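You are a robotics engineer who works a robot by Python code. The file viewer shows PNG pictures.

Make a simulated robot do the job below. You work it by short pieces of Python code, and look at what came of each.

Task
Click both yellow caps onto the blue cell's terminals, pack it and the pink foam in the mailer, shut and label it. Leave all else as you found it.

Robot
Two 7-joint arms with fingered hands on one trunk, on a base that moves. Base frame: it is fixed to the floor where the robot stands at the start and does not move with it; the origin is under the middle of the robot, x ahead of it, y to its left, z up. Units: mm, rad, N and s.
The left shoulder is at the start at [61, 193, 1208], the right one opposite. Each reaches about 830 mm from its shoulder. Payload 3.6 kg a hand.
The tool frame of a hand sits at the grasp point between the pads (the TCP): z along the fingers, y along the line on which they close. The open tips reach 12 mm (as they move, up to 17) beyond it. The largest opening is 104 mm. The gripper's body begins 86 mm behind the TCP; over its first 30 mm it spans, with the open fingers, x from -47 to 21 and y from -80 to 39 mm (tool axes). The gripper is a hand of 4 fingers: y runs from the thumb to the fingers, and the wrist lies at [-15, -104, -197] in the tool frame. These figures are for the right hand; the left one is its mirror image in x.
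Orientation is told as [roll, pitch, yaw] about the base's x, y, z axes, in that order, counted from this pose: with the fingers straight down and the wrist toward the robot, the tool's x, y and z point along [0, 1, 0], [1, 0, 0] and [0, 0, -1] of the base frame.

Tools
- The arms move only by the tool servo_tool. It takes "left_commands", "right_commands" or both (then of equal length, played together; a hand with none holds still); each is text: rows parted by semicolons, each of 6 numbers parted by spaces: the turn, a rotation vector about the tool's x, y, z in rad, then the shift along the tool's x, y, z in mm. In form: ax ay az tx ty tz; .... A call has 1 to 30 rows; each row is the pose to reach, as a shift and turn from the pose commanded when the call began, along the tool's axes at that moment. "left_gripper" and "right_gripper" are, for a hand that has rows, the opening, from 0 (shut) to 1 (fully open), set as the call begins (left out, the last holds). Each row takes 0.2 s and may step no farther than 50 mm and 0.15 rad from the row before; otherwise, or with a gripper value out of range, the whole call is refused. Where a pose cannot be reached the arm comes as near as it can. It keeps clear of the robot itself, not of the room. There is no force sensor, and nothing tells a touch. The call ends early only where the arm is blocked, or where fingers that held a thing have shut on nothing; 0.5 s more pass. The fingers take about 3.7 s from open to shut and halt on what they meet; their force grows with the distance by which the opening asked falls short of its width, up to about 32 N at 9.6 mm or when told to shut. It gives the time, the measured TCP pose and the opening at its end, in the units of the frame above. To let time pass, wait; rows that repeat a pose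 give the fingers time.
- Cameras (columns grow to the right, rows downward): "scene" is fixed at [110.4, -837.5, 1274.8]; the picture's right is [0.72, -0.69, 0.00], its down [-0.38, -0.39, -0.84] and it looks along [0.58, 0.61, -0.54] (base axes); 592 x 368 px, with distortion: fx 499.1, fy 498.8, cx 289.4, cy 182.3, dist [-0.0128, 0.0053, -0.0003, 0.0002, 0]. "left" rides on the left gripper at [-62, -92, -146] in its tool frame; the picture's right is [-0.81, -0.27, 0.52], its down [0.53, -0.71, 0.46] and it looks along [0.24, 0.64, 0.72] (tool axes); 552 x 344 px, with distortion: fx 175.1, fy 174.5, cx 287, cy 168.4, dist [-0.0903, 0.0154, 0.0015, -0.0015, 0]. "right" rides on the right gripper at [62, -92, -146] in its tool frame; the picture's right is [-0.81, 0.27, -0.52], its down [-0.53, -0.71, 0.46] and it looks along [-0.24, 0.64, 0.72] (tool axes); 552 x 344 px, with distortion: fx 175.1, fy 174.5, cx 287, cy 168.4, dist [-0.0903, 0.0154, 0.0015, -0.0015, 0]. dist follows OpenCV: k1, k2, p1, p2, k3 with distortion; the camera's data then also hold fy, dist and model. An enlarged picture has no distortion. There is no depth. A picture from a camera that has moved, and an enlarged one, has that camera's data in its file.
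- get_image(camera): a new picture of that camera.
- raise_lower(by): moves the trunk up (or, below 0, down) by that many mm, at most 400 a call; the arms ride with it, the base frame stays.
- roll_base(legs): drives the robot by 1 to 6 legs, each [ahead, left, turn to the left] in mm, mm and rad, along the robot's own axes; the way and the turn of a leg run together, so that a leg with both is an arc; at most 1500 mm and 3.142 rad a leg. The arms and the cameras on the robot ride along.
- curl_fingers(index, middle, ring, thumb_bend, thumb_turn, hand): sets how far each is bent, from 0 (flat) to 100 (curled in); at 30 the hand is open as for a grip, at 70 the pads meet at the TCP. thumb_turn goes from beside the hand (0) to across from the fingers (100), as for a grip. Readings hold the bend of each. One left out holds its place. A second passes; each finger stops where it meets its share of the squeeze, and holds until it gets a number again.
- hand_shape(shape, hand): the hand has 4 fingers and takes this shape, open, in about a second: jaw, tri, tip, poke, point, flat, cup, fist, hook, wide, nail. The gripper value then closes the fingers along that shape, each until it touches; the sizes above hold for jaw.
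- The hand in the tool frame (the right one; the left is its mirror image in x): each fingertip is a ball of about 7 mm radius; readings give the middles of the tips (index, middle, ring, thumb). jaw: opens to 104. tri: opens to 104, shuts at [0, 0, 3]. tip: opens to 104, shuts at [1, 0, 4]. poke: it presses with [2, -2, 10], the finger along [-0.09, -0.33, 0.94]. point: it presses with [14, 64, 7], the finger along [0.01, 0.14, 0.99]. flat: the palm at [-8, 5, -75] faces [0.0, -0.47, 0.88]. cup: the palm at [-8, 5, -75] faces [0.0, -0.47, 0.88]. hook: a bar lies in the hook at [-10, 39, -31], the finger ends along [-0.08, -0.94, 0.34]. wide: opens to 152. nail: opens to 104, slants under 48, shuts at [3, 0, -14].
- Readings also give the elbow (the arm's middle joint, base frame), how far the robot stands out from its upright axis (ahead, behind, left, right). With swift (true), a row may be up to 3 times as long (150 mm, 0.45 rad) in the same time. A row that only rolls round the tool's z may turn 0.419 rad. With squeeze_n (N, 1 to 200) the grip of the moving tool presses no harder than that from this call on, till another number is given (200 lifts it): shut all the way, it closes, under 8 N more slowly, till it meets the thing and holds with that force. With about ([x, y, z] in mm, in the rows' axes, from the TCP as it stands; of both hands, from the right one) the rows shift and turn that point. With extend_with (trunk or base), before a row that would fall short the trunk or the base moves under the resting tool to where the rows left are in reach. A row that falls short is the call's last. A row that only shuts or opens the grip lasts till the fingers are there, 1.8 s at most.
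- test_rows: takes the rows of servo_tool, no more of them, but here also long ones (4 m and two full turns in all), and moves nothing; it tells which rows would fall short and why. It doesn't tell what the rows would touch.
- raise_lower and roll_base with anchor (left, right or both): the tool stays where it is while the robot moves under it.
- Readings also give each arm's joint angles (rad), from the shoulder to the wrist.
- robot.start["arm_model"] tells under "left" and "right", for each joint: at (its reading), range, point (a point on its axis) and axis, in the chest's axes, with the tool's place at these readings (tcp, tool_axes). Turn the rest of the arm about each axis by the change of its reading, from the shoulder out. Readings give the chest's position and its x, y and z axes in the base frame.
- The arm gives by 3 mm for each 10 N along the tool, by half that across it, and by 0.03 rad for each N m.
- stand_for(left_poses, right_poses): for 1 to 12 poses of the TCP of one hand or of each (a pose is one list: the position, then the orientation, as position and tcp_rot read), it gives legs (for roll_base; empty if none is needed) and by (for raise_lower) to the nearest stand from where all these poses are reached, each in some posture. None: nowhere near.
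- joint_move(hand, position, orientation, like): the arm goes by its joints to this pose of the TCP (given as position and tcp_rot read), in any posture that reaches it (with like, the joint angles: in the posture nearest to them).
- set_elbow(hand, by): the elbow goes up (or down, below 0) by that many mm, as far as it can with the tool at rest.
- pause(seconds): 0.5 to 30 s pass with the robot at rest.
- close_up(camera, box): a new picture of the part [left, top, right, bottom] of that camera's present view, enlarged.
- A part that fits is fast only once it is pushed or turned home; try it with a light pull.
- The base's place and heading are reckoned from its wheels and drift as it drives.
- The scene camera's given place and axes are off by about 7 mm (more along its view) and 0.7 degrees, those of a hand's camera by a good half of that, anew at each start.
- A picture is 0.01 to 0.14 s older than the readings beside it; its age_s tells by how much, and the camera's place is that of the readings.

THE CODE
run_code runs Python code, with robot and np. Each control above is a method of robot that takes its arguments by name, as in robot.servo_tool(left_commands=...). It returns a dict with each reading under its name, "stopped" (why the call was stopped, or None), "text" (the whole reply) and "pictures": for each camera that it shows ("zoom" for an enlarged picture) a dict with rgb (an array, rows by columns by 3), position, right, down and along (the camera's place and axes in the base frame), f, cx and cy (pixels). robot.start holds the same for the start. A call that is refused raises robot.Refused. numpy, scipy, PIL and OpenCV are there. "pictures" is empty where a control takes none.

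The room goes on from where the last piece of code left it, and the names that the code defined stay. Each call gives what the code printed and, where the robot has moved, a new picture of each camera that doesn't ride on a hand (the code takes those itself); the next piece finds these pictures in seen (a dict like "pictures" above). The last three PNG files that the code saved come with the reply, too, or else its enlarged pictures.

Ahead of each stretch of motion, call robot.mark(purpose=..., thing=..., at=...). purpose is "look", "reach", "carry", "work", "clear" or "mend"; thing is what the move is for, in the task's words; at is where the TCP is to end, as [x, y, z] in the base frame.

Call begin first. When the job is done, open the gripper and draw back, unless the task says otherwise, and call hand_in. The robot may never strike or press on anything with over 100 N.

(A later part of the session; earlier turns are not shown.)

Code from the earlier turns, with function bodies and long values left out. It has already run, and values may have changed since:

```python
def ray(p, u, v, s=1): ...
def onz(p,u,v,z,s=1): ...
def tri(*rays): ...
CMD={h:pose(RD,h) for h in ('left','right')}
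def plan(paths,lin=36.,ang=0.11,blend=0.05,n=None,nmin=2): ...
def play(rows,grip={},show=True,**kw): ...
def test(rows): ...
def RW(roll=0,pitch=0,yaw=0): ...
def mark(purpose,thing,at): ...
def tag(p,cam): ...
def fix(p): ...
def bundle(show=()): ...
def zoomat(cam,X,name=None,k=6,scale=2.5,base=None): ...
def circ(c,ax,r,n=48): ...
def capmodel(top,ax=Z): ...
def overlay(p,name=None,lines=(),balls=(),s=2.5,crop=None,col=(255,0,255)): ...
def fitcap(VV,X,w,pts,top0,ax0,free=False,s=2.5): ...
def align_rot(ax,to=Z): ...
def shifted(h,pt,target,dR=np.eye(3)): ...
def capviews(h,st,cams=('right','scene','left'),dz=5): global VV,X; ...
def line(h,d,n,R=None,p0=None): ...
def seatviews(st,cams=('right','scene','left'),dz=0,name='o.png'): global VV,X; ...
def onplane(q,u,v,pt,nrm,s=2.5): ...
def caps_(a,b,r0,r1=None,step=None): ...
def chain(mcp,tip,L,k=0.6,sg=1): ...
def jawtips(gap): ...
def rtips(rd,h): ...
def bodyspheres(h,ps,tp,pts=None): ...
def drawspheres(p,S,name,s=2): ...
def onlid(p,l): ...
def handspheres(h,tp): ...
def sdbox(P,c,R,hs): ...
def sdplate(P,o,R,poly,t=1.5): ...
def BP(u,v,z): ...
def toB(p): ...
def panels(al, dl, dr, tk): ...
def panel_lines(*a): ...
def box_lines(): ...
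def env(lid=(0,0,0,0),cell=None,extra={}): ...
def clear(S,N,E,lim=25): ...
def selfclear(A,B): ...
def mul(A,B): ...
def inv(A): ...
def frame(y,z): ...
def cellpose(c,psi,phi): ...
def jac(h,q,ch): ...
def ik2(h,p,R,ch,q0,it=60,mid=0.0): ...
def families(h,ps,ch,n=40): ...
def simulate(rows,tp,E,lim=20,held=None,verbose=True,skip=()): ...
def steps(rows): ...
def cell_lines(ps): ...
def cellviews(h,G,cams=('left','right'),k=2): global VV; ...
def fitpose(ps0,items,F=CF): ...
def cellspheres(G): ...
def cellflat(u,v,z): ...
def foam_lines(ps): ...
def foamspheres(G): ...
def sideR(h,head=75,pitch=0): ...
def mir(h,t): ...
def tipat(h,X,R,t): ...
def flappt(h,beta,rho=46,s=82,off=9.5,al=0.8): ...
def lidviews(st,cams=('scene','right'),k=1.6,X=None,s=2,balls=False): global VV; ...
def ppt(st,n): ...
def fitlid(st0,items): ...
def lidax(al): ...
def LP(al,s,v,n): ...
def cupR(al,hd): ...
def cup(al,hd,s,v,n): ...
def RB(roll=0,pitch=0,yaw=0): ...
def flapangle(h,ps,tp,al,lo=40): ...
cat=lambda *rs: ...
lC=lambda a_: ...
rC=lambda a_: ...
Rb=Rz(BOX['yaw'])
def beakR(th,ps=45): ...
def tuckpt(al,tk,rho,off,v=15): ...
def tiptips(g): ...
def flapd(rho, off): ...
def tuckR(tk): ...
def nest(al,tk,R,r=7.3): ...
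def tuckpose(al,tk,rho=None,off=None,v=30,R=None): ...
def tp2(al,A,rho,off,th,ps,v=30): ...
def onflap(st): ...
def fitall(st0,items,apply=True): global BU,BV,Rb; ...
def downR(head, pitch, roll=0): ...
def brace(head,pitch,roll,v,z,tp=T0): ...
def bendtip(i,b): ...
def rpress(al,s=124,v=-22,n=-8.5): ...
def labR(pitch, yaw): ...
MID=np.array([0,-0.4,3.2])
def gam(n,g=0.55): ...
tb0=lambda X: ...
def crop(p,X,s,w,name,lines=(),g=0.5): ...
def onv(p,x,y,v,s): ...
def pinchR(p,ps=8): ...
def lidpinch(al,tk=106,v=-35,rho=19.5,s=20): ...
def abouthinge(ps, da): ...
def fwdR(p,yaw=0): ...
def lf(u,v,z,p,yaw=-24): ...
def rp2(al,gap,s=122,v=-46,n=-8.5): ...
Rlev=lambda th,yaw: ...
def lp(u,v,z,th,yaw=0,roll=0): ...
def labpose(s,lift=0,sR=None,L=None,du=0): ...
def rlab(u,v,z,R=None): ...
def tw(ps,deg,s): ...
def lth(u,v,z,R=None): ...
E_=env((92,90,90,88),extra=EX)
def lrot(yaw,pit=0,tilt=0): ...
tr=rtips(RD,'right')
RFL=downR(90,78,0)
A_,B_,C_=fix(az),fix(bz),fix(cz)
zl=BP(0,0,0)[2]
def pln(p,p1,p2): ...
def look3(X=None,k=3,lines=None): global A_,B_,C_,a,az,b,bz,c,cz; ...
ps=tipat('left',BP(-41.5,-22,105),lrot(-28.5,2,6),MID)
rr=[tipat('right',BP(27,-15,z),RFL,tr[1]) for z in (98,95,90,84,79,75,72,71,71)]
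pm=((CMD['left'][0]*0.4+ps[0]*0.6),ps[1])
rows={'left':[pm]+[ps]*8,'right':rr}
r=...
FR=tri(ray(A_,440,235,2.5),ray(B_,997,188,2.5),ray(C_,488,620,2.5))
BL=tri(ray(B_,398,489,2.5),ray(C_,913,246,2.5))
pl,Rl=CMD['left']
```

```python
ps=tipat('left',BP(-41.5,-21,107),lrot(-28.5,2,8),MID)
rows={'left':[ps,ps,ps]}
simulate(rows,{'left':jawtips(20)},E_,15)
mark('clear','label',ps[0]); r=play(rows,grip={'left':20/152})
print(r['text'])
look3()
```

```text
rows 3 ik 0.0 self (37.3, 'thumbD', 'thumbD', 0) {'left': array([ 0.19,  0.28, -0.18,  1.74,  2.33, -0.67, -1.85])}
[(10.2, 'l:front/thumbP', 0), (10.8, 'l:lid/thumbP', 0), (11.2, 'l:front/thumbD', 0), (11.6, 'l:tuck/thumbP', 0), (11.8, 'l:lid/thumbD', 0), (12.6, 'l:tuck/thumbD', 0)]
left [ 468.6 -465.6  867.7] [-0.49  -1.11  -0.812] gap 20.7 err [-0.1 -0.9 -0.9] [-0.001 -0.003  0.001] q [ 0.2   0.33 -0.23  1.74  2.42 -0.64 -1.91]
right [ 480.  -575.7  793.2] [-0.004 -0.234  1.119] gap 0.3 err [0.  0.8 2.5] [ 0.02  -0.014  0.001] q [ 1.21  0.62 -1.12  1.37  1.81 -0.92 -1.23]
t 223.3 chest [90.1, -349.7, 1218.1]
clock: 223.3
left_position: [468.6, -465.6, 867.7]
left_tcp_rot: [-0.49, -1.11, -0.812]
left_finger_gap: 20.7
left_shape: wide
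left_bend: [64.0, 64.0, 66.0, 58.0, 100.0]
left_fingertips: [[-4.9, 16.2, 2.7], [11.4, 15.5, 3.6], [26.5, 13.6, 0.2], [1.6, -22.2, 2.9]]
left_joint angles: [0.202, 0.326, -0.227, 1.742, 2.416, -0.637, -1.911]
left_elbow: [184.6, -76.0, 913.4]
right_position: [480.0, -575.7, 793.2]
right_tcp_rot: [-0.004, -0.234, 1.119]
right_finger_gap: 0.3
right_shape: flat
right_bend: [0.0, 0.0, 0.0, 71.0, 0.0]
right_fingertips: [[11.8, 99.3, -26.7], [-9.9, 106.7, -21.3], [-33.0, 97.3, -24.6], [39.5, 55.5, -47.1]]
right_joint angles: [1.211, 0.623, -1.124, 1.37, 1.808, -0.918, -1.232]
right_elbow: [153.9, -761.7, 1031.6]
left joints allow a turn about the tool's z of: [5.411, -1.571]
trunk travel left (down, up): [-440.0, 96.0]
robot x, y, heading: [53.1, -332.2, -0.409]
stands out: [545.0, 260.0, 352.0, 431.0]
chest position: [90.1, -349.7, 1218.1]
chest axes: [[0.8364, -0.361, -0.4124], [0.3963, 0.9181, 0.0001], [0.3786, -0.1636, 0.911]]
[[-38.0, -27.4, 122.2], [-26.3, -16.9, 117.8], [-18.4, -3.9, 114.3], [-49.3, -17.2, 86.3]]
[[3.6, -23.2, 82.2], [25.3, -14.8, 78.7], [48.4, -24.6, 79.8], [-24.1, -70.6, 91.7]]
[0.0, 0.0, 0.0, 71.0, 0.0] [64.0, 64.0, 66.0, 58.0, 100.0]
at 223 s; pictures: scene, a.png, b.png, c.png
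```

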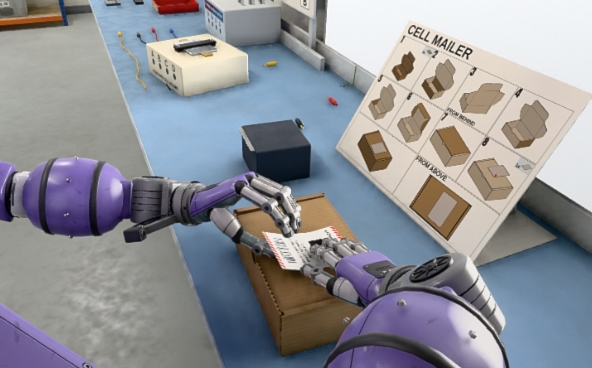

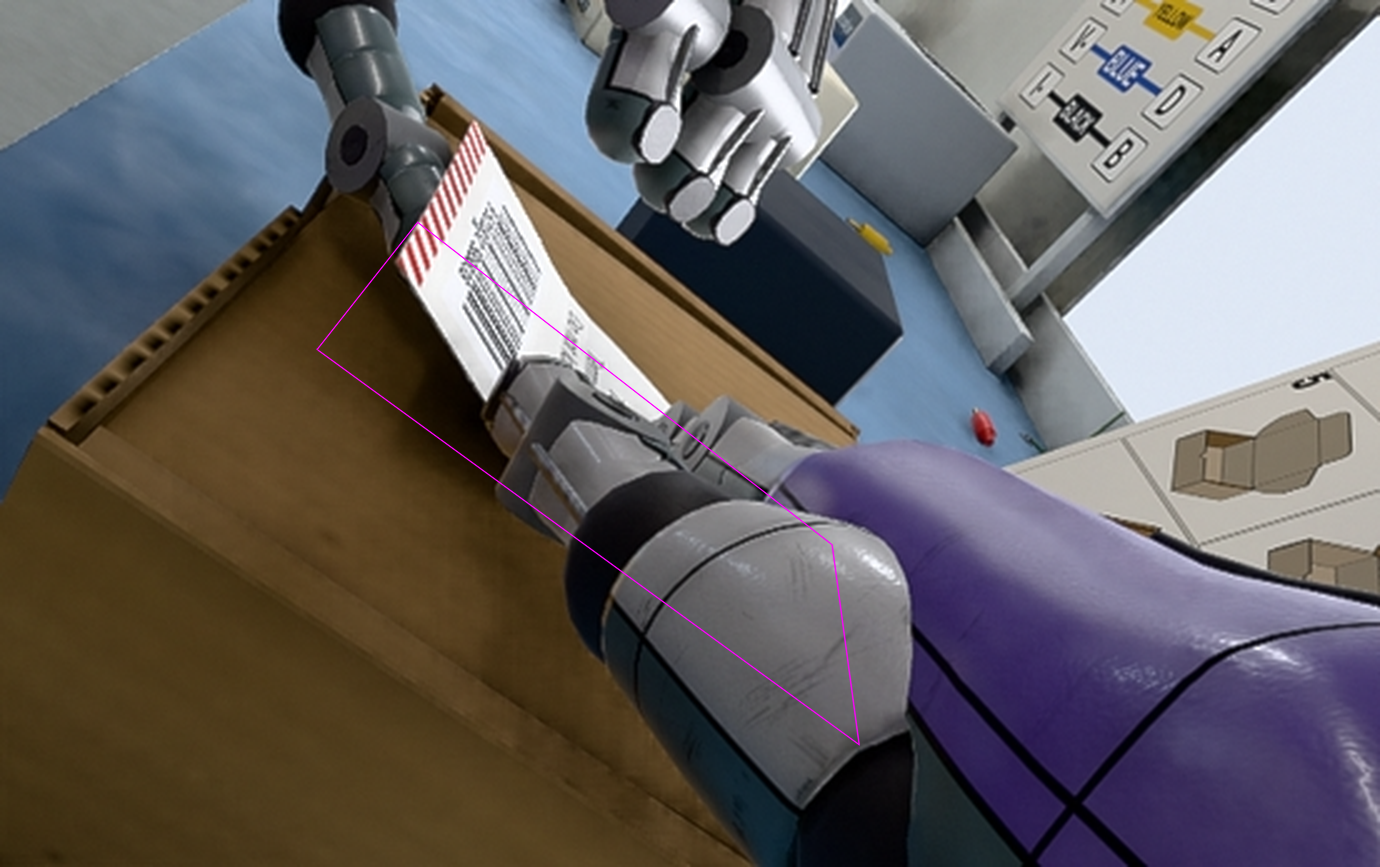

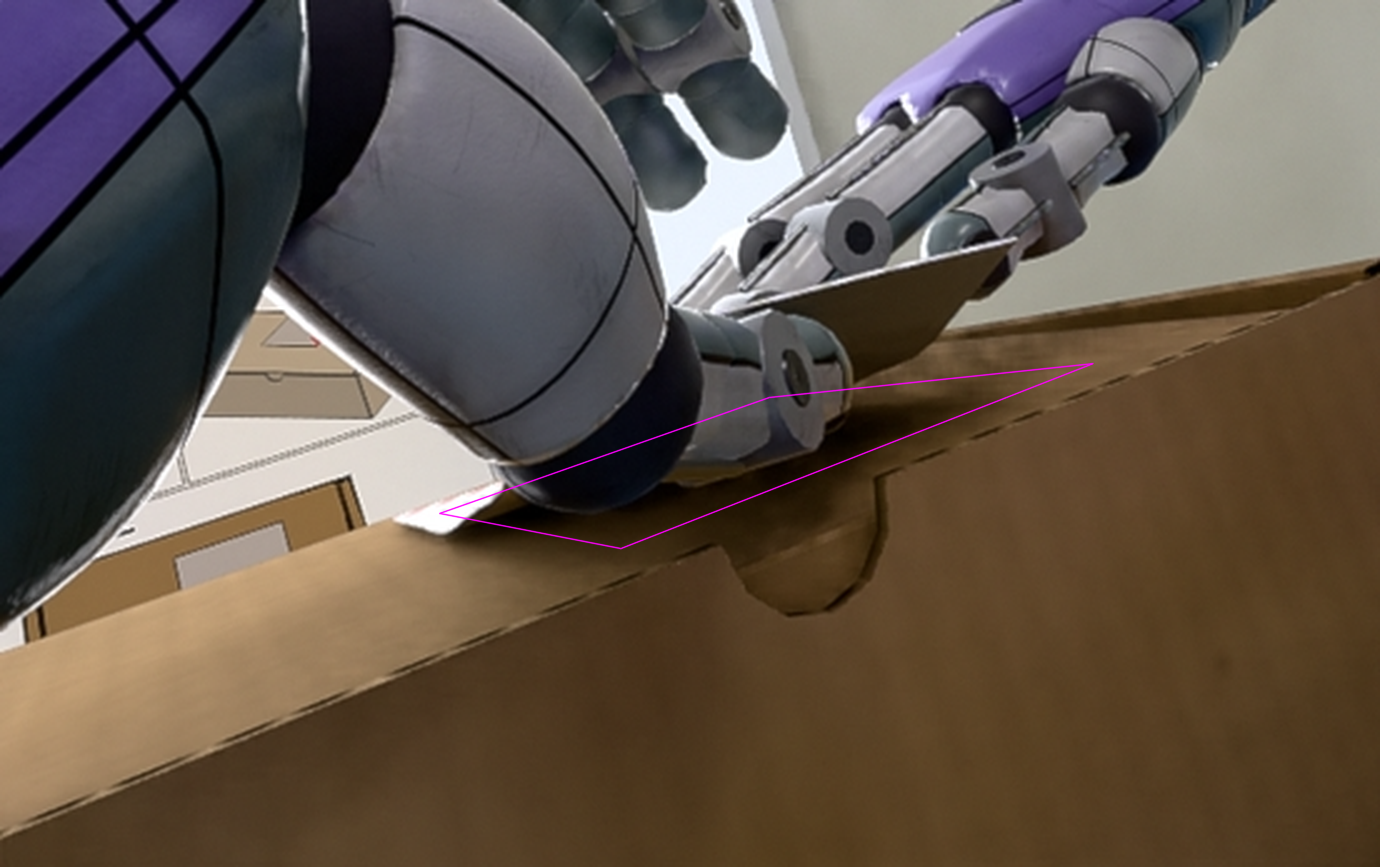

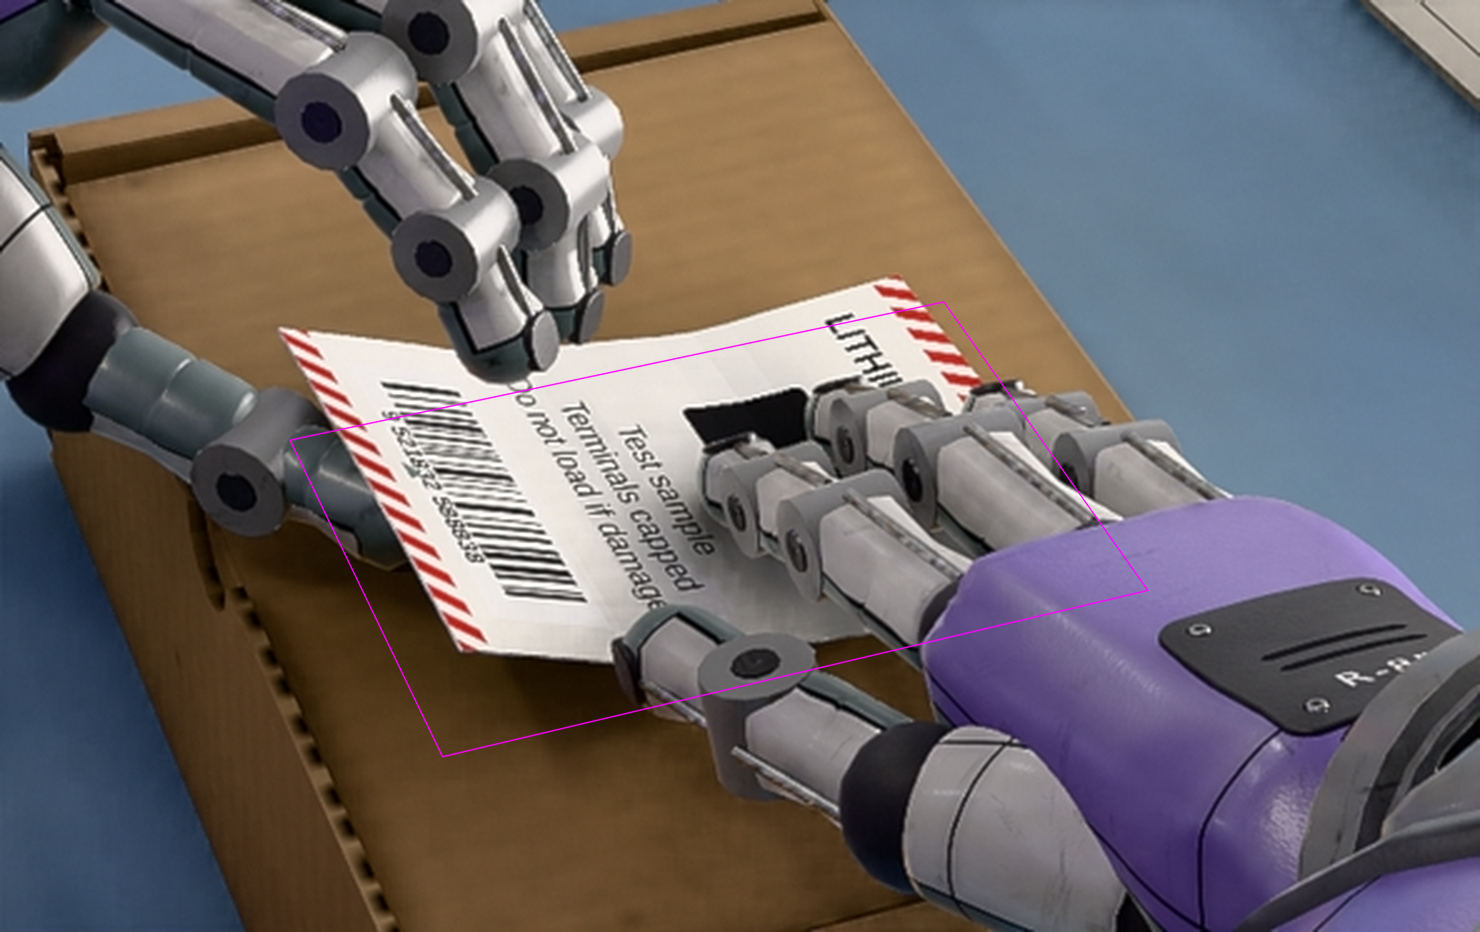

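```python
FR=tri(ray(A_,396,261,2.5),ray(B_,1016,239,2.5),ray(C_,461,651,2.5)); print('FR',toB(FR[0]).round(1),FR[1])
BL=tri(ray(B_,392,521,2.5),ray(C_,896,276,2.5)); print('BL',toB(BL[0]).round(1),BL[1])
FL=tri(ray(A_,474,120,2.5),ray(C_,278,326,2.5)); print('FL',toB(FL[0]).round(1),FL[1])
R0=CMD['left'][1]
ll=[tipat('left',BP(u,-21+dv,z),R0,MID) for u,dv,z in [(-41.5,0,107),(-42,0,107),(-45,0,106.5),(-49,0,106),(-54,0.5,106),(-60,1,106),(-67,2,107),(-73,3,108)]]
rr=[tipat('right',BP(27,-15,z),RFL,tr[1]) for z in (68,)+(65,)*7]
rows={'left':ll,'right':rr}
simulate({'left':ll},{},E_,15); r=test(rows)
if 'every row' in r['text']:
    mark('clear','label',ll[-1][0]); r=play(rows); look3()
```

```text
FR [-54.1 -56.4  91.8] [0.8, 1.6, 0.9]
BL [51.8 26.7 74.1] [1.0, 1.0]
FL [-58.8  18.5  95.4] [0.1, 0.1]
rows 8 ik 0.0 self (33.7, 'ringD', 'indexD', 0) {'left': array([ 0.08,  0.22, -0.09,  1.82,  2.23, -0.74, -1.79])}
[(5.4, 'l:front/thumbP', 3), (6.4, 'l:front/thumbD', 3), (7.6, 'l:lid/thumbP', 3), (7.6, 'l:tuck/thumbP', 3), (8.2, 'l:lid/thumbD', 3), (8.5, 'l:tuck/thumbD', 3)]
every row is in reach
left fingertips at the last pose, as now bent (base frame): [[442.0, -459.0, 884.0], [457.0, -453.0, 880.0], [472.0, -446.0, 878.0], [435.0, -443.0, 846.0]]
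right fingertips at the last pose, as now bent (base frame): [[508.0, -492.0, 830.0], [533.0, -492.0, 827.0], [549.0, -510.0, 828.0], [463.0, -519.0, 842.0]]
left [ 442.4 -446.7  870.5] [-0.492 -1.11  -0.815] gap 21.3 err [0.7 1.5 0.9] [-0.002 -0.002 -0.003] q [ 0.1   0.33 -0.19  1.82  2.41 -0.66 -1.92]
right [ 481.6 -575.6  790. ] [-0.016 -0.253  1.12 ] gap 95.7 err [1.6 0.9 5.3] [ 0.032 -0.033 -0.001] q [ 1.21  0.62 -1.14  1.35  1.85 -0.9  -1.27]
t 226.3 chest [90.2, -348.1, 1217.9]
[[-69.9, -24.4, 125.8], [-58.2, -11.6, 122.1], [-48.4, 1.5, 120.9], [-80.0, -12.8, 93.4]]
[[4.0, -25.9, 76.9], [28.7, -14.6, 75.7], [49.3, -24.5, 76.6], [-23.3, -70.8, 88.9]]
[1.0, 0.0, 0.0, 71.0, 0.0] [63.0, 63.0, 62.0, 62.0, 100.0]
at 226 s; pictures: scene, a.png, b.png, c.png
```

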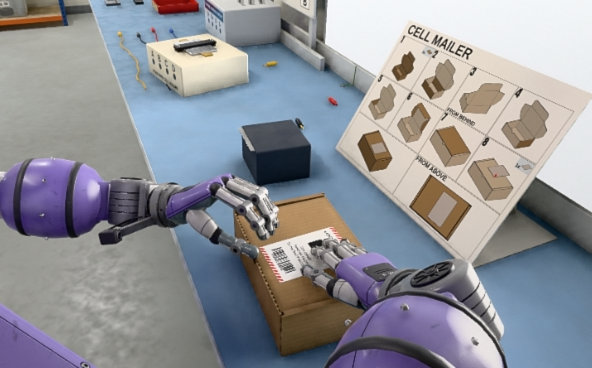

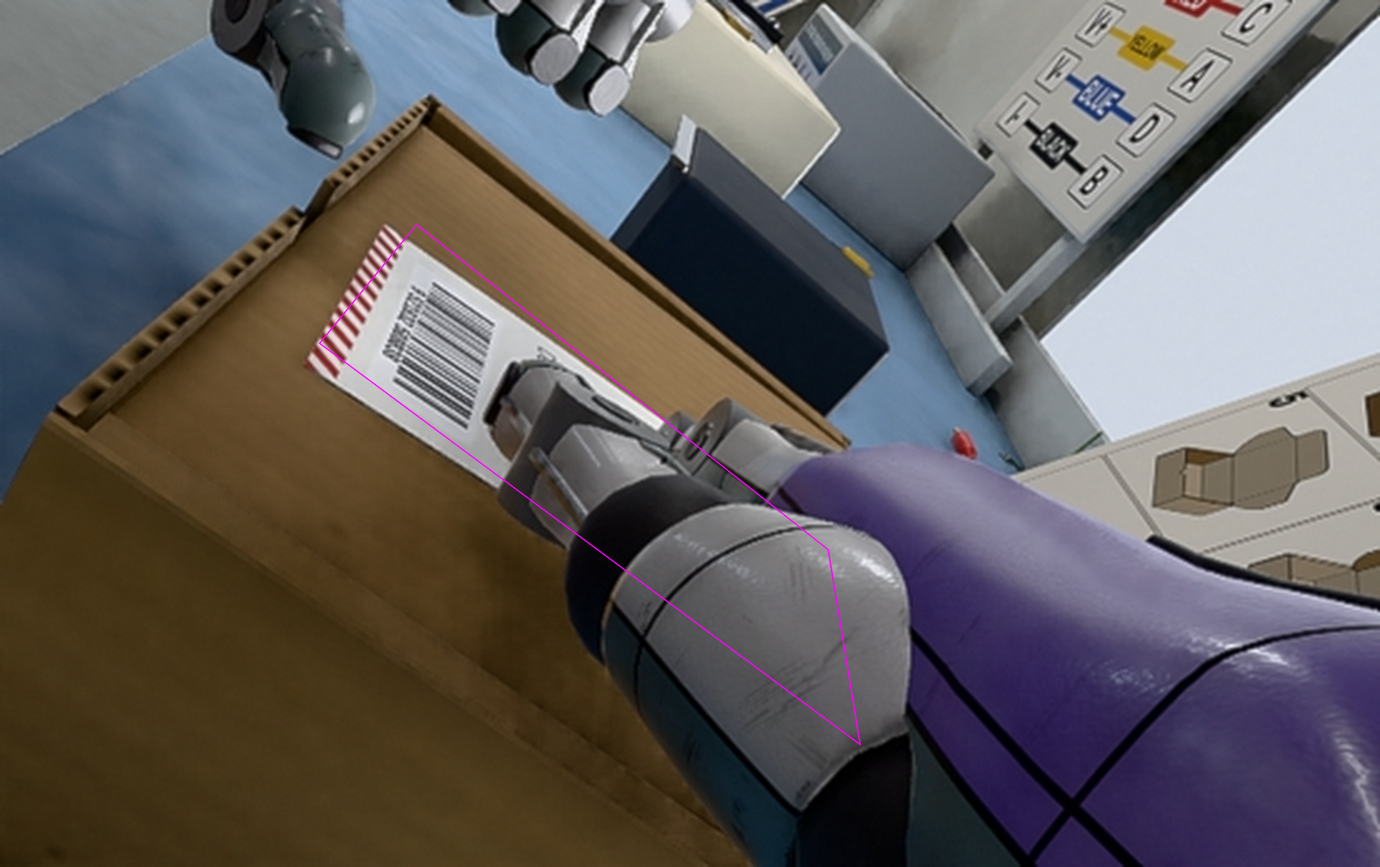

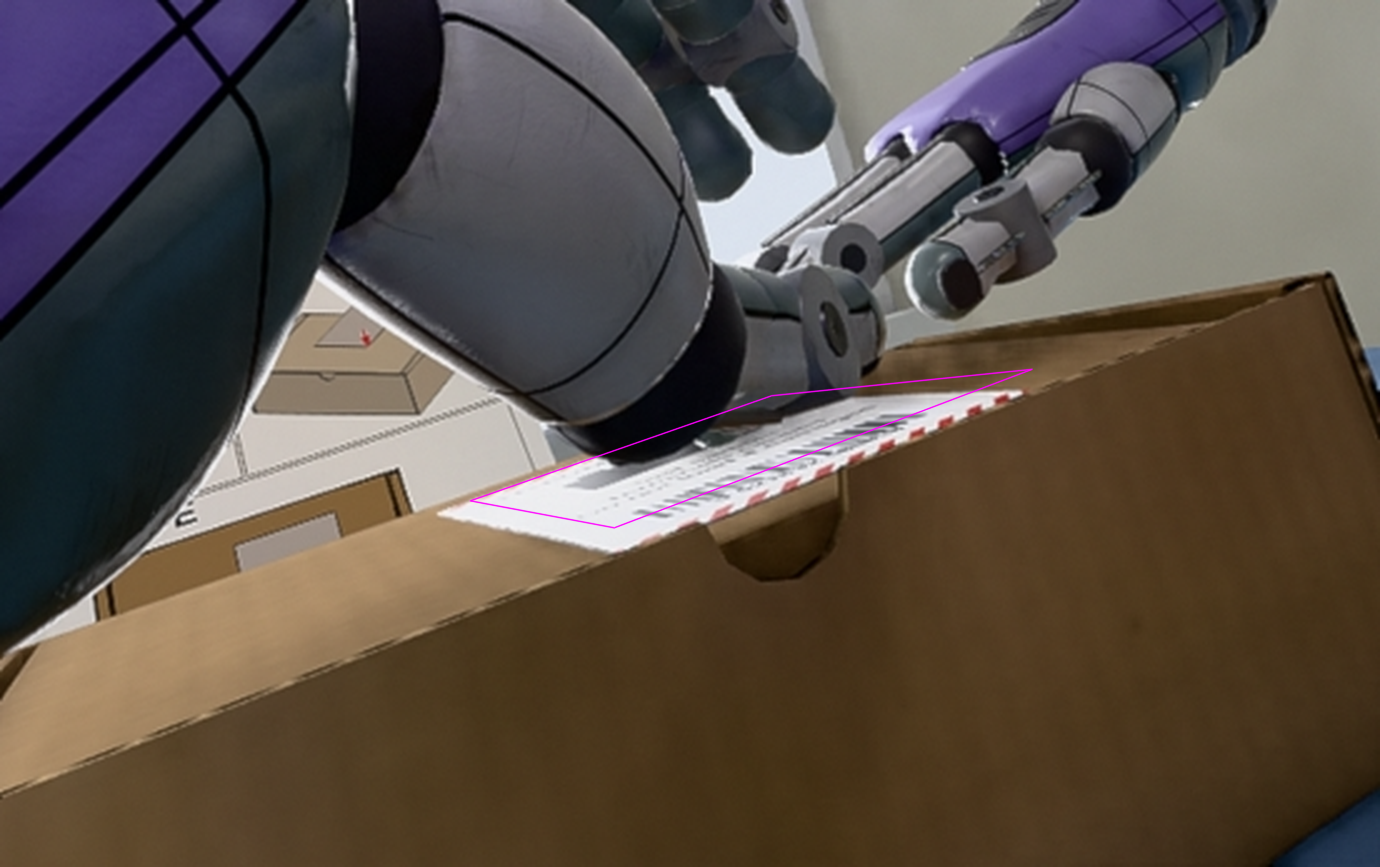

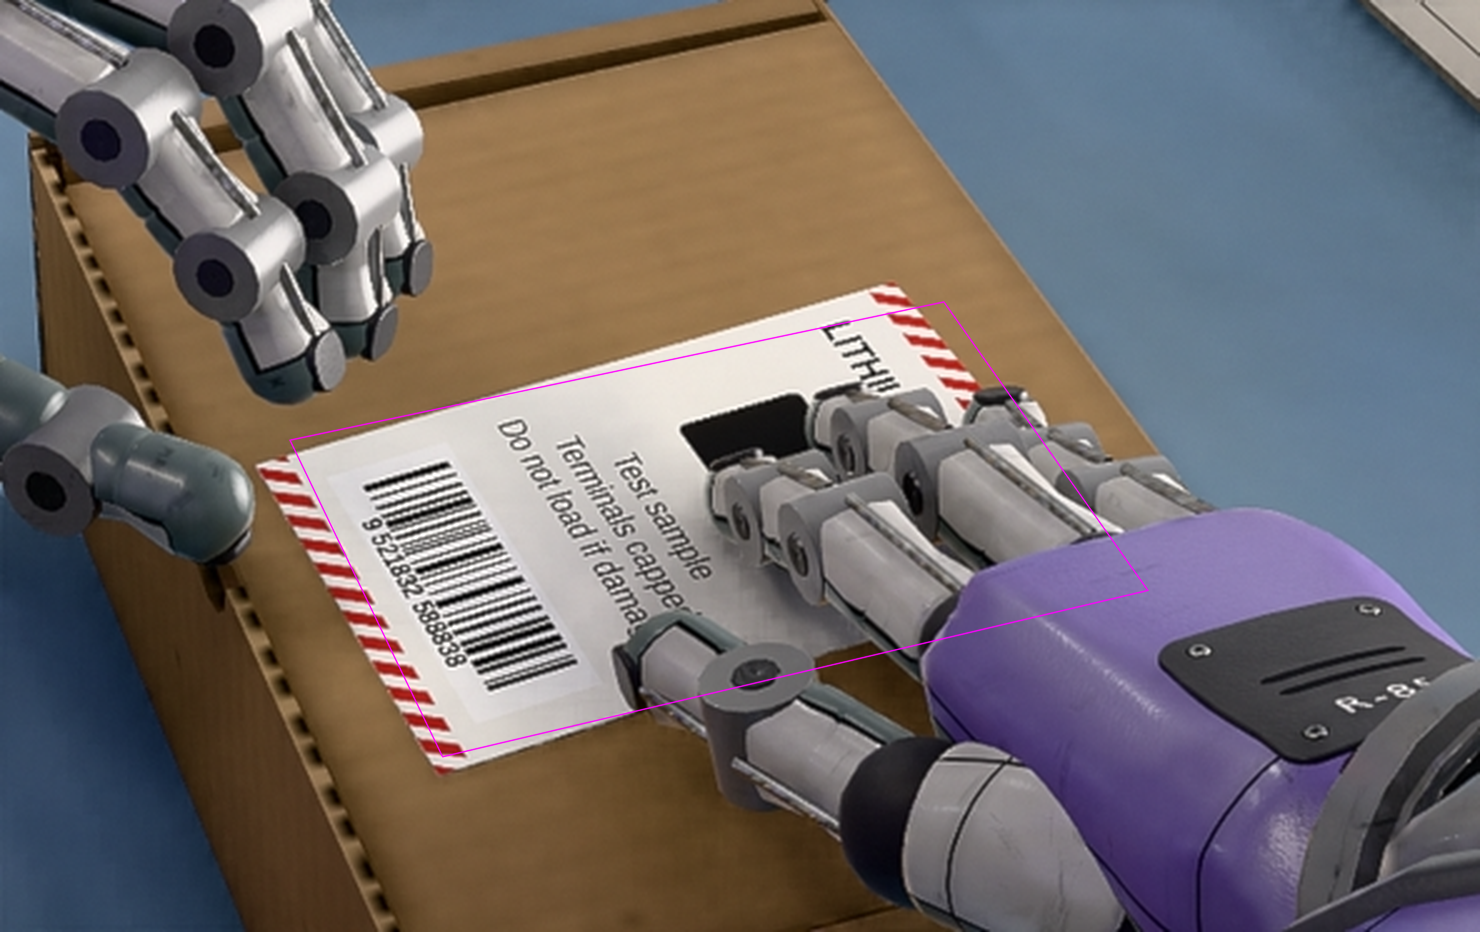

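```python
for nm,px,z in [('FL',(256,465),69.5),('FR',(440,775),69.5),('BL',(893,282),72)]: print(nm,toB(onz(C_,*px,zl+z,2.5)).round(1))
for rl in (-3,3):
    R=downR(90,80,rl); p=tipat('right',BP(0,0,0),R,tr[1]); print(rl,toB(p[0]+tr@R.T).round(1).tolist())
RDB=downR(90,80,-2.5)
def dabs(start,pts):
    out=[]; p0=np.array(start,float)
    for u,v,z in pts:
        p1=np.array([u,v],float)
        for f,zz in [(0,77),(0.15,88),(0.85,88),(1,77),(1,z+1),(1,z)]:
            q=p0+(p1-p0)*f; out.append(tipat('right',BP(q[0],q[1],zz),RDB,tr[1]))
        p0=p1
    return out
d1=dabs((27,-15),[(17,-34,66),(16,-8,66),(14,17,66)])
d2=dabs((14,17),[(-33,14,64.5),(-31.5,-11,64.5),(-30,-37,64.5)])
R0=CMD['left'][1]
LEND=tipat('left',BP(-100,130,235),lrot(-28.5,10,15),MID)
l1=plan({'left':[tipat('left',BP(-88,15,145),R0,MID),LEND]},n=18)['left']
rows1={'left':l1,'right':d1}
simulate(rows1,{'right':tr},E_,15); r=test(rows1)
simulate({'right':d1+d2},{'right':tr},E_,15)
```

```text
FL [-63.2  17.3  69.5]
FR [-57.9 -58.5  69.5]
BL [51.2 26.3 72. ]
-3 [[-23.6, -10.4, 3.5], [0.0, -0.0, 0.0], [22.4, -9.5, 4.8], [-51.4, -54.3, 16.5]]
3 [[-23.1, -10.4, 6.0], [-0.0, 0.0, 0.0], [22.8, -9.5, 2.4], [-49.4, -54.3, 21.8]]
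rows 18 ik 0.1 self (55.9, 'indexD', 'thumbD', 0) {'left': array([-0.11,  0.7 ,  0.37,  2.22,  2.13, -0.67, -0.99]), 'right': array([ 1.17,  0.57, -1.1 ,  1.45,  1.58, -0.9 , -1.07])}
[(-9.2, 'r:lid/middleD', 17), (-8.9, 'r:lid/ringD', 5), (-8.8, 'r:lid/indexD', 4), (-6.6, 'r:lid/middleM', 5), (-6.6, 'r:wallR/thumbM', 17), (-6.1, 'r:dustR/thumbM', 17), (-6.1, 'r:lid/thumbM', 17), (-3.2, 'r:lid/indexM', 5), (-3.2, 'r:wallR/thumbP', 17), (-2.7, 'r:lid/ringM', 5), (-1.1, 'r:dustR/thumbP', 17), (-1.1, 'r:lid/thumbP', 17), (3.3, 'r:lid/thumbD', 5), (3.8, 'r:wallR/thumbB', 17), (6.3, 'r:dustR/thumbD', 5), (6.3, 'r:wallR/thumbD', 5), (6.9, 'r:lid/middleP', 5), (8.5, 'r:lid/indexP', 5), (8.8, 'r:dustR/thumbB', 17), (8.8, 'r:lid/thumbB', 17), (10.8, 'r:lid/ringP', 5)]
every row is in reach
left fingertips at the last pose, as now bent (base frame): [[485.0, -317.0, 1009.0], [500.0, -311.0, 1005.0], [514.0, -303.0, 1003.0], [475.0, -297.0, 981.0]]
right fingertips at the last pose, as now bent (base frame): [[510.0, -457.0, 828.0], [536.0, -457.0, 827.0], [551.0, -476.0, 829.0], [465.0, -484.0, 842.0]]
rows 36 ik 0.0 self (4.5, 'middleD', 'indexM', 20) {'right': array([ 1.02,  0.75, -1.  ,  1.66,  1.58, -0.91, -1.08])}
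[(-9.2, 'r:lid/middleD', 17), (-8.9, 'r:lid/ringD', 5), (-8.8, 'r:lid/indexD', 4), (-8.1, 'r:wallR/thumbM', 23), (-6.6, 'r:lid/middleM', 5), (-6.1, 'r:dustR/thumbM', 17), (-6.1, 'r:lid/thumbM', 17), (-4.7, 'r:wallR/thumbP', 23), (-3.2, 'r:lid/indexM', 5), (-2.7, 'r:lid/ringM', 5), (-1.1, 'r:dustR/thumbP', 17), (-1.1, 'r:lid/thumbP', 17), (3.1, 'r:front/thumbD', 35), (3.3, 'r:front/thumbP', 23), (3.3, 'r:lid/thumbD', 5), (3.3, 'r:wallR/thumbB', 23), (4.5, 'r:tuck/thumbP', 23), (4.9, 'r:tuck/indexD', 23), (5.7, 'r:tuck/indexM', 23), (5.7, 'r:wallR/thumbD', 35), (6.3, 'r:dustR/thumbD', 5), (6.9, 'r:lid/middleP', 5)]
at 226 s; pictures: scene
```

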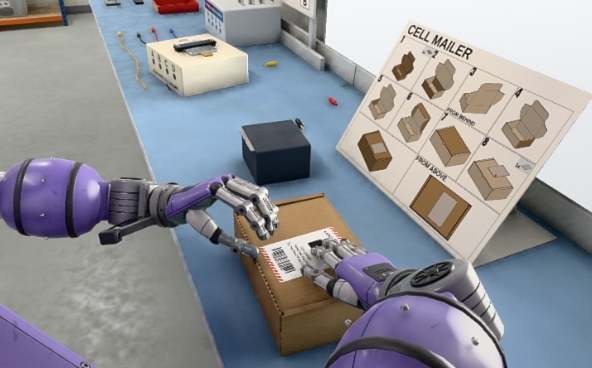

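```python
mark('work','label',d1[-1][0]); r=play(rows1); look3()
```

```text
left [ 483.8 -303.9  997.3] [-0.466 -0.87  -0.852] gap 21.3 err [ 1.3 -0.3  0.1] [-0.001  0.002  0.003] q [-0.21  0.87  0.33  2.22  2.41 -0.51 -1.22]
right [ 484.6 -545.1  794.5] [-0.052 -0.213  1.124] gap 0.1 err [ 1.4 -1.1  5.8] [ 0.032 -0.023 -0.003] q [ 1.23  0.61 -1.2   1.46  1.7  -0.82 -1.1 ]
t 230.4 chest [90.8, -348.8, 1216.1]
[[-92.3, 120.5, 250.1], [-81.4, 133.7, 245.3], [-71.7, 146.8, 243.3], [-108.8, 135.5, 222.0]]
[[-7.9, 4.7, 77.4], [16.9, 15.8, 76.7], [37.3, 5.0, 80.2], [-35.8, -39.6, 90.2]]
[0.0, 0.0, 1.0, 71.0, 0.0] [63.0, 63.0, 62.0, 62.0, 100.0]
at 230 s; pictures: scene, a.png, b.png, c.png
```

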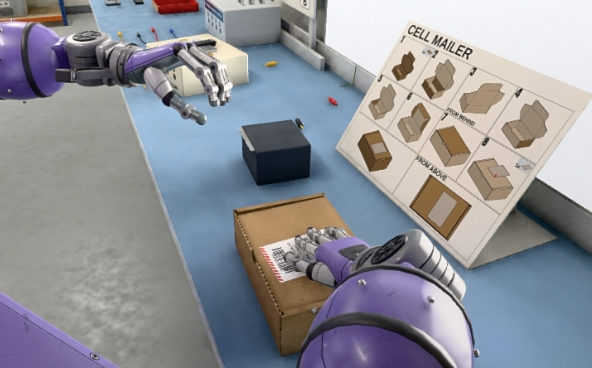

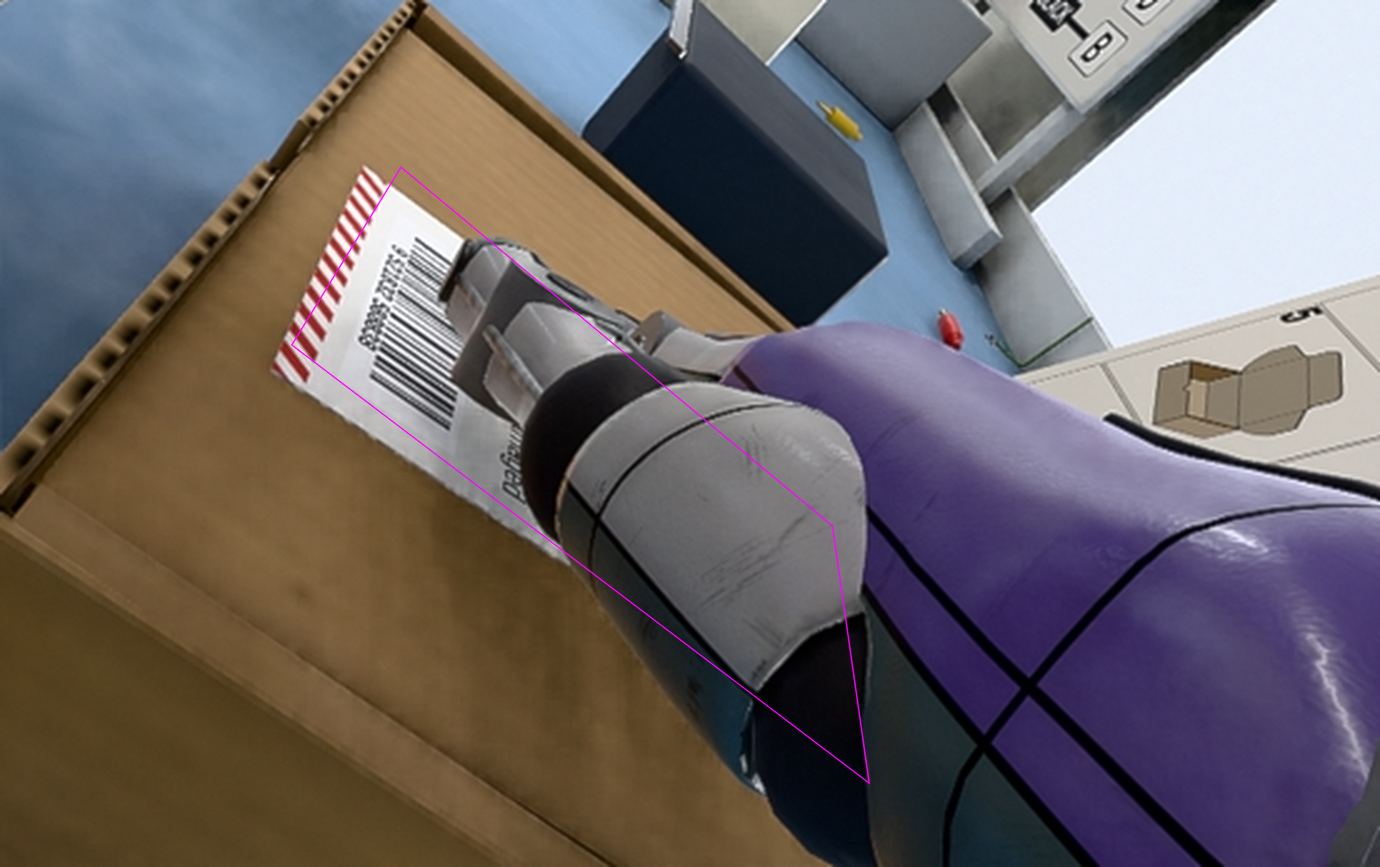

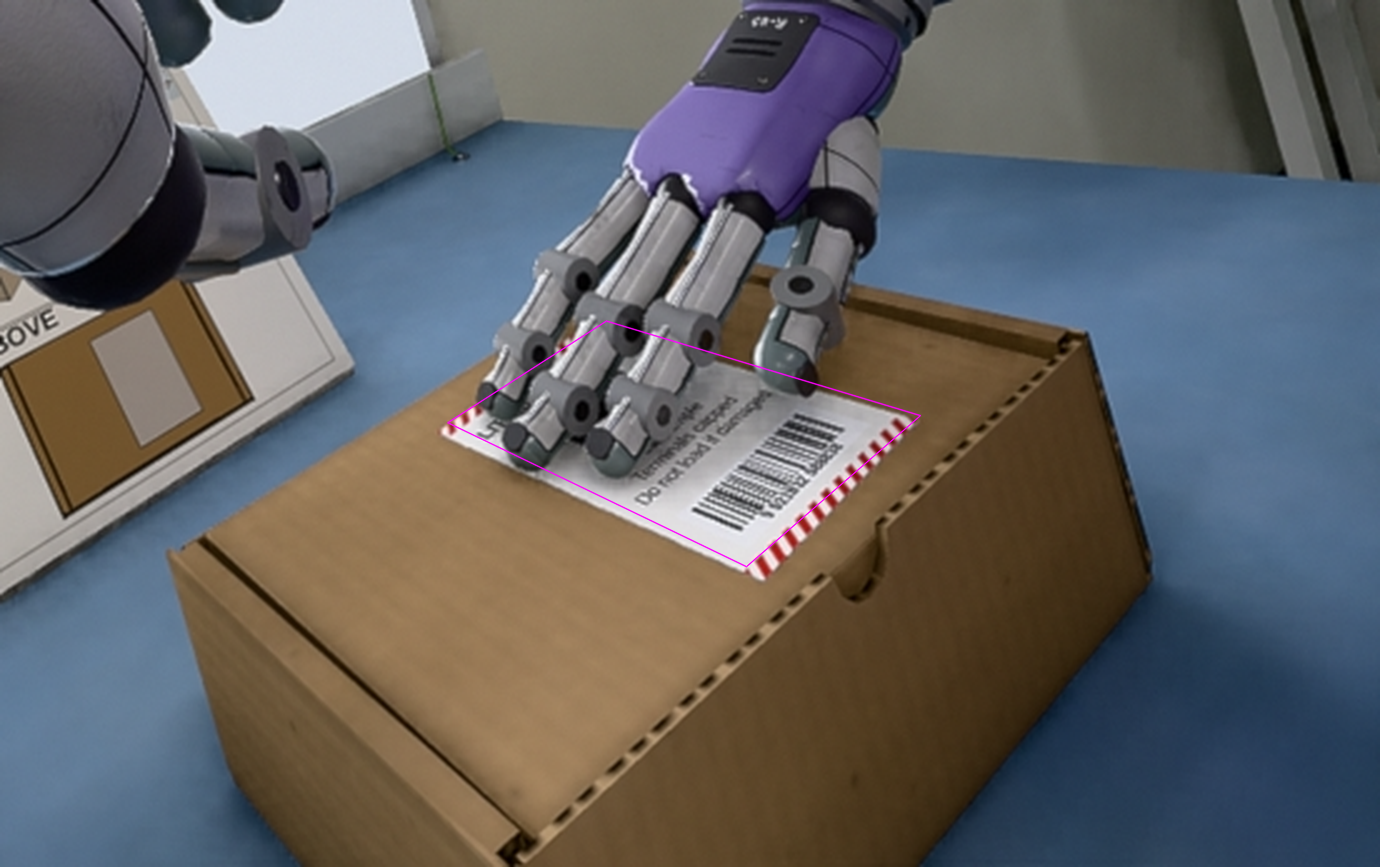

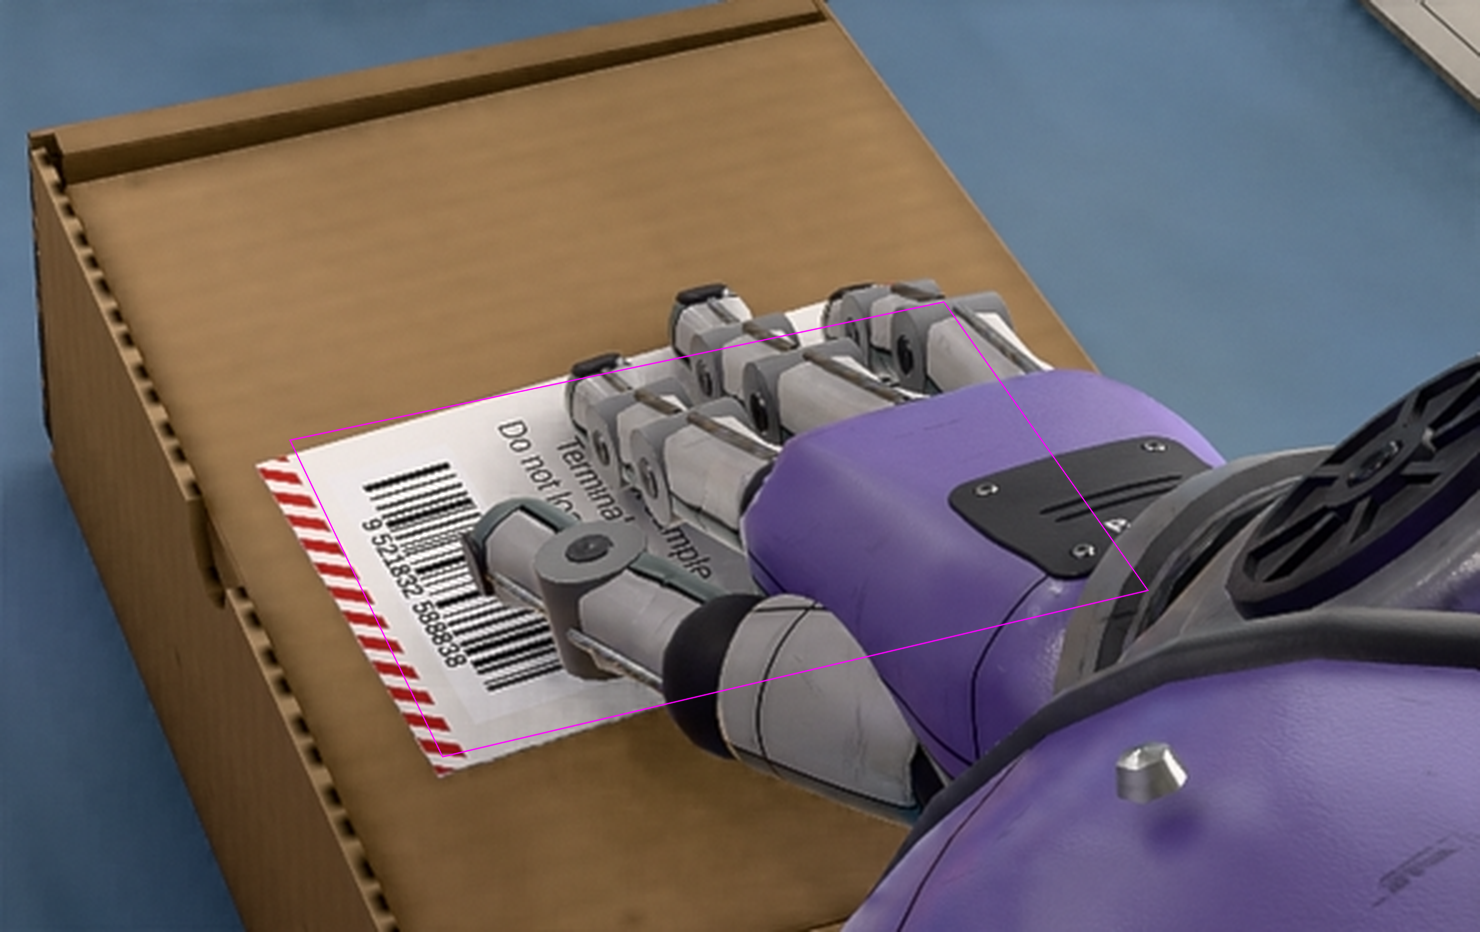

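```python
RDB=downR(90,79,-0.5)
d2=dabs((14,17),[(39,16,66.5),(-35,11,64),(-33,-14,64),(-31.5,-39,64),(42,-37,66.5)])
rows2={'left':[CMD['left']]*len(d2),'right':d2}
simulate(rows2,{'right':tr,'left':jawtips(150)},E_,15,skip=('thumbM','thumbP')); r=test(rows2)
if 'every row' in r['text']:
    mark('work','label',d2[-1][0]); r=play(rows2,grip={'left':1.0}); look3()
```

```text
rows 30 ik 0.1 self (179.5, 'thumbD', 'indexD', 13) {'left': array([-0.03,  0.54,  0.43,  2.22,  1.96, -0.83, -0.86]), 'right': array([ 1.16,  0.59, -0.97,  1.29,  1.71, -1.05, -1.26])}
[(-8.9, 'r:lid/middleD', 22), (-8.8, 'r:lid/ringD', 10), (-8.5, 'r:lid/indexD', 28), (-7.2, 'r:lid/middleM', 23), (-4.3, 'r:lid/ringM', 23), (-3.2, 'r:lid/indexM', 23), (0.0, 'r:back/ringD', 29), (1.8, 'r:back/ringM', 29), (2.7, 'r:wallR/thumbB', 11), (3.2, 'r:tuck/indexD', 10), (3.8, 'r:lid/thumbD', 29), (4.0, 'r:front/thumbD', 23), (4.2, 'r:tuck/indexM', 11), (5.7, 'r:lid/middleP', 29), (5.8, 'r:front/indexM', 11), (6.0, 'r:dustR/thumbD', 29), (6.0, 'r:front/indexD', 11), (6.1, 'r:wallR/thumbD', 23), (7.9, 'r:dustR/thumbB', 5), (7.9, 'r:lid/thumbB', 5), (8.0, 'r:lid/indexP', 29), (8.2, 'r:tuck/thumbD', 23)]
every row is in reach
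left fingertips at the last pose, as now bent (base frame): [[485.0, -317.0, 1009.0], [500.0, -311.0, 1005.0], [514.0, -303.0, 1003.0], [475.0, -297.0, 981.0]]
right fingertips at the last pose, as now bent (base frame): [[511.0, -518.0, 829.0], [537.0, -518.0, 827.0], [552.0, -537.0, 829.0], [467.0, -545.0, 844.0]]
Traceback (most recent call last):
  File "code177", line 6, in <module>
    mark('work','label',d2[-1][0]); r=play(rows2,grip={'left':1.0}); look3()
                                      ~~~~^^^^^^^^^^^^^^^^^^^^^^^^^
  File "code13", line 65, in play
    r=robot.servo_tool(**a,**kw)
Refused: row 9 steps farther than a row can; nothing moved
at 230 s; pictures: scene
```

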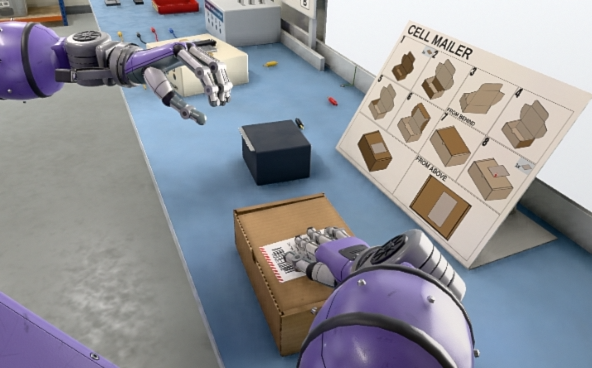

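```python
def dabs(start,pts):
    out=[]; p0=np.array(start,float)
    for u,v,z in pts:
        p1=np.array([u,v],float)
        hop=[(0.15,88),(0.85,88)] if np.linalg.norm(p1-p0)<40 else [(0.1,88),(0.5,93),(0.9,88)]
        for f,zz in [(0,77)]+hop+[(1,77),(1,z+1),(1,z)]:
            q=p0+(p1-p0)*f; out.append(tipat('right',BP(q[0],q[1],zz),RDB,tr[1]))
        p0=p1
    return out
d2=dabs((14,17),[(39,16,66.5),(-35,11,64),(-33,-14,64),(-31.5,-39,64),(42,-37,66.5)])
rows2={'left':[CMD['left']]*len(d2),'right':d2}
mark('work','label',d2[-1][0])
r=play({h:v[:13] for h,v in rows2.items()},grip={'left':1.0})
if not r.get('stopped'): r=play({'right':d2[13:]})
look3()
```

```text
left [ 483.8 -304.   997.3] [-0.466 -0.87  -0.852] gap 152.2 err [ 1.3 -0.4  0.1] [-0.001  0.002  0.003] q [-0.21  0.87  0.33  2.22  2.41 -0.51 -1.23]
right [ 434.6 -527.2  789.9] [-0.014 -0.223  1.116] gap 0.1 err [-1.  -0.4  4.6] [ 0.026 -0.018 -0.004] q [ 1.16  0.71 -1.22  1.65  1.64 -0.76 -1.  ]
t 233.5 chest [91.0, -348.8, 1216.6]
left [ 483.5 -303.8  997.3] [-0.464 -0.87  -0.852] gap 152.2 err [ 1.  -0.2  0.1] [-0.     0.001  0.004] q [-0.21  0.87  0.33  2.22  2.41 -0.51 -1.23]
right [ 485.2 -604.6  791.3] [-0.019 -0.227  1.121] gap 0.1 err [ 1.4 -0.9  3.5] [ 0.027 -0.024 -0.   ] q [ 1.23  0.63 -1.11  1.29  1.86 -0.96 -1.32]
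t 237.8 chest [89.8, -349.8, 1217.7]
[[-62.4, 116.3, 310.1], [-49.7, 127.6, 305.3], [-39.7, 142.0, 303.4], [-156.5, 162.8, 181.6]]
[[20.5, -49.1, 78.9], [42.1, -36.9, 78.1], [63.7, -47.3, 77.5], [-7.6, -93.8, 88.9]]
[0.0, 0.0, 0.0, 71.0, 0.0] [15.0, 16.0, 13.0, 0.0, 100.0]
at 238 s; pictures: scene, a.png, b.png, c.png
```

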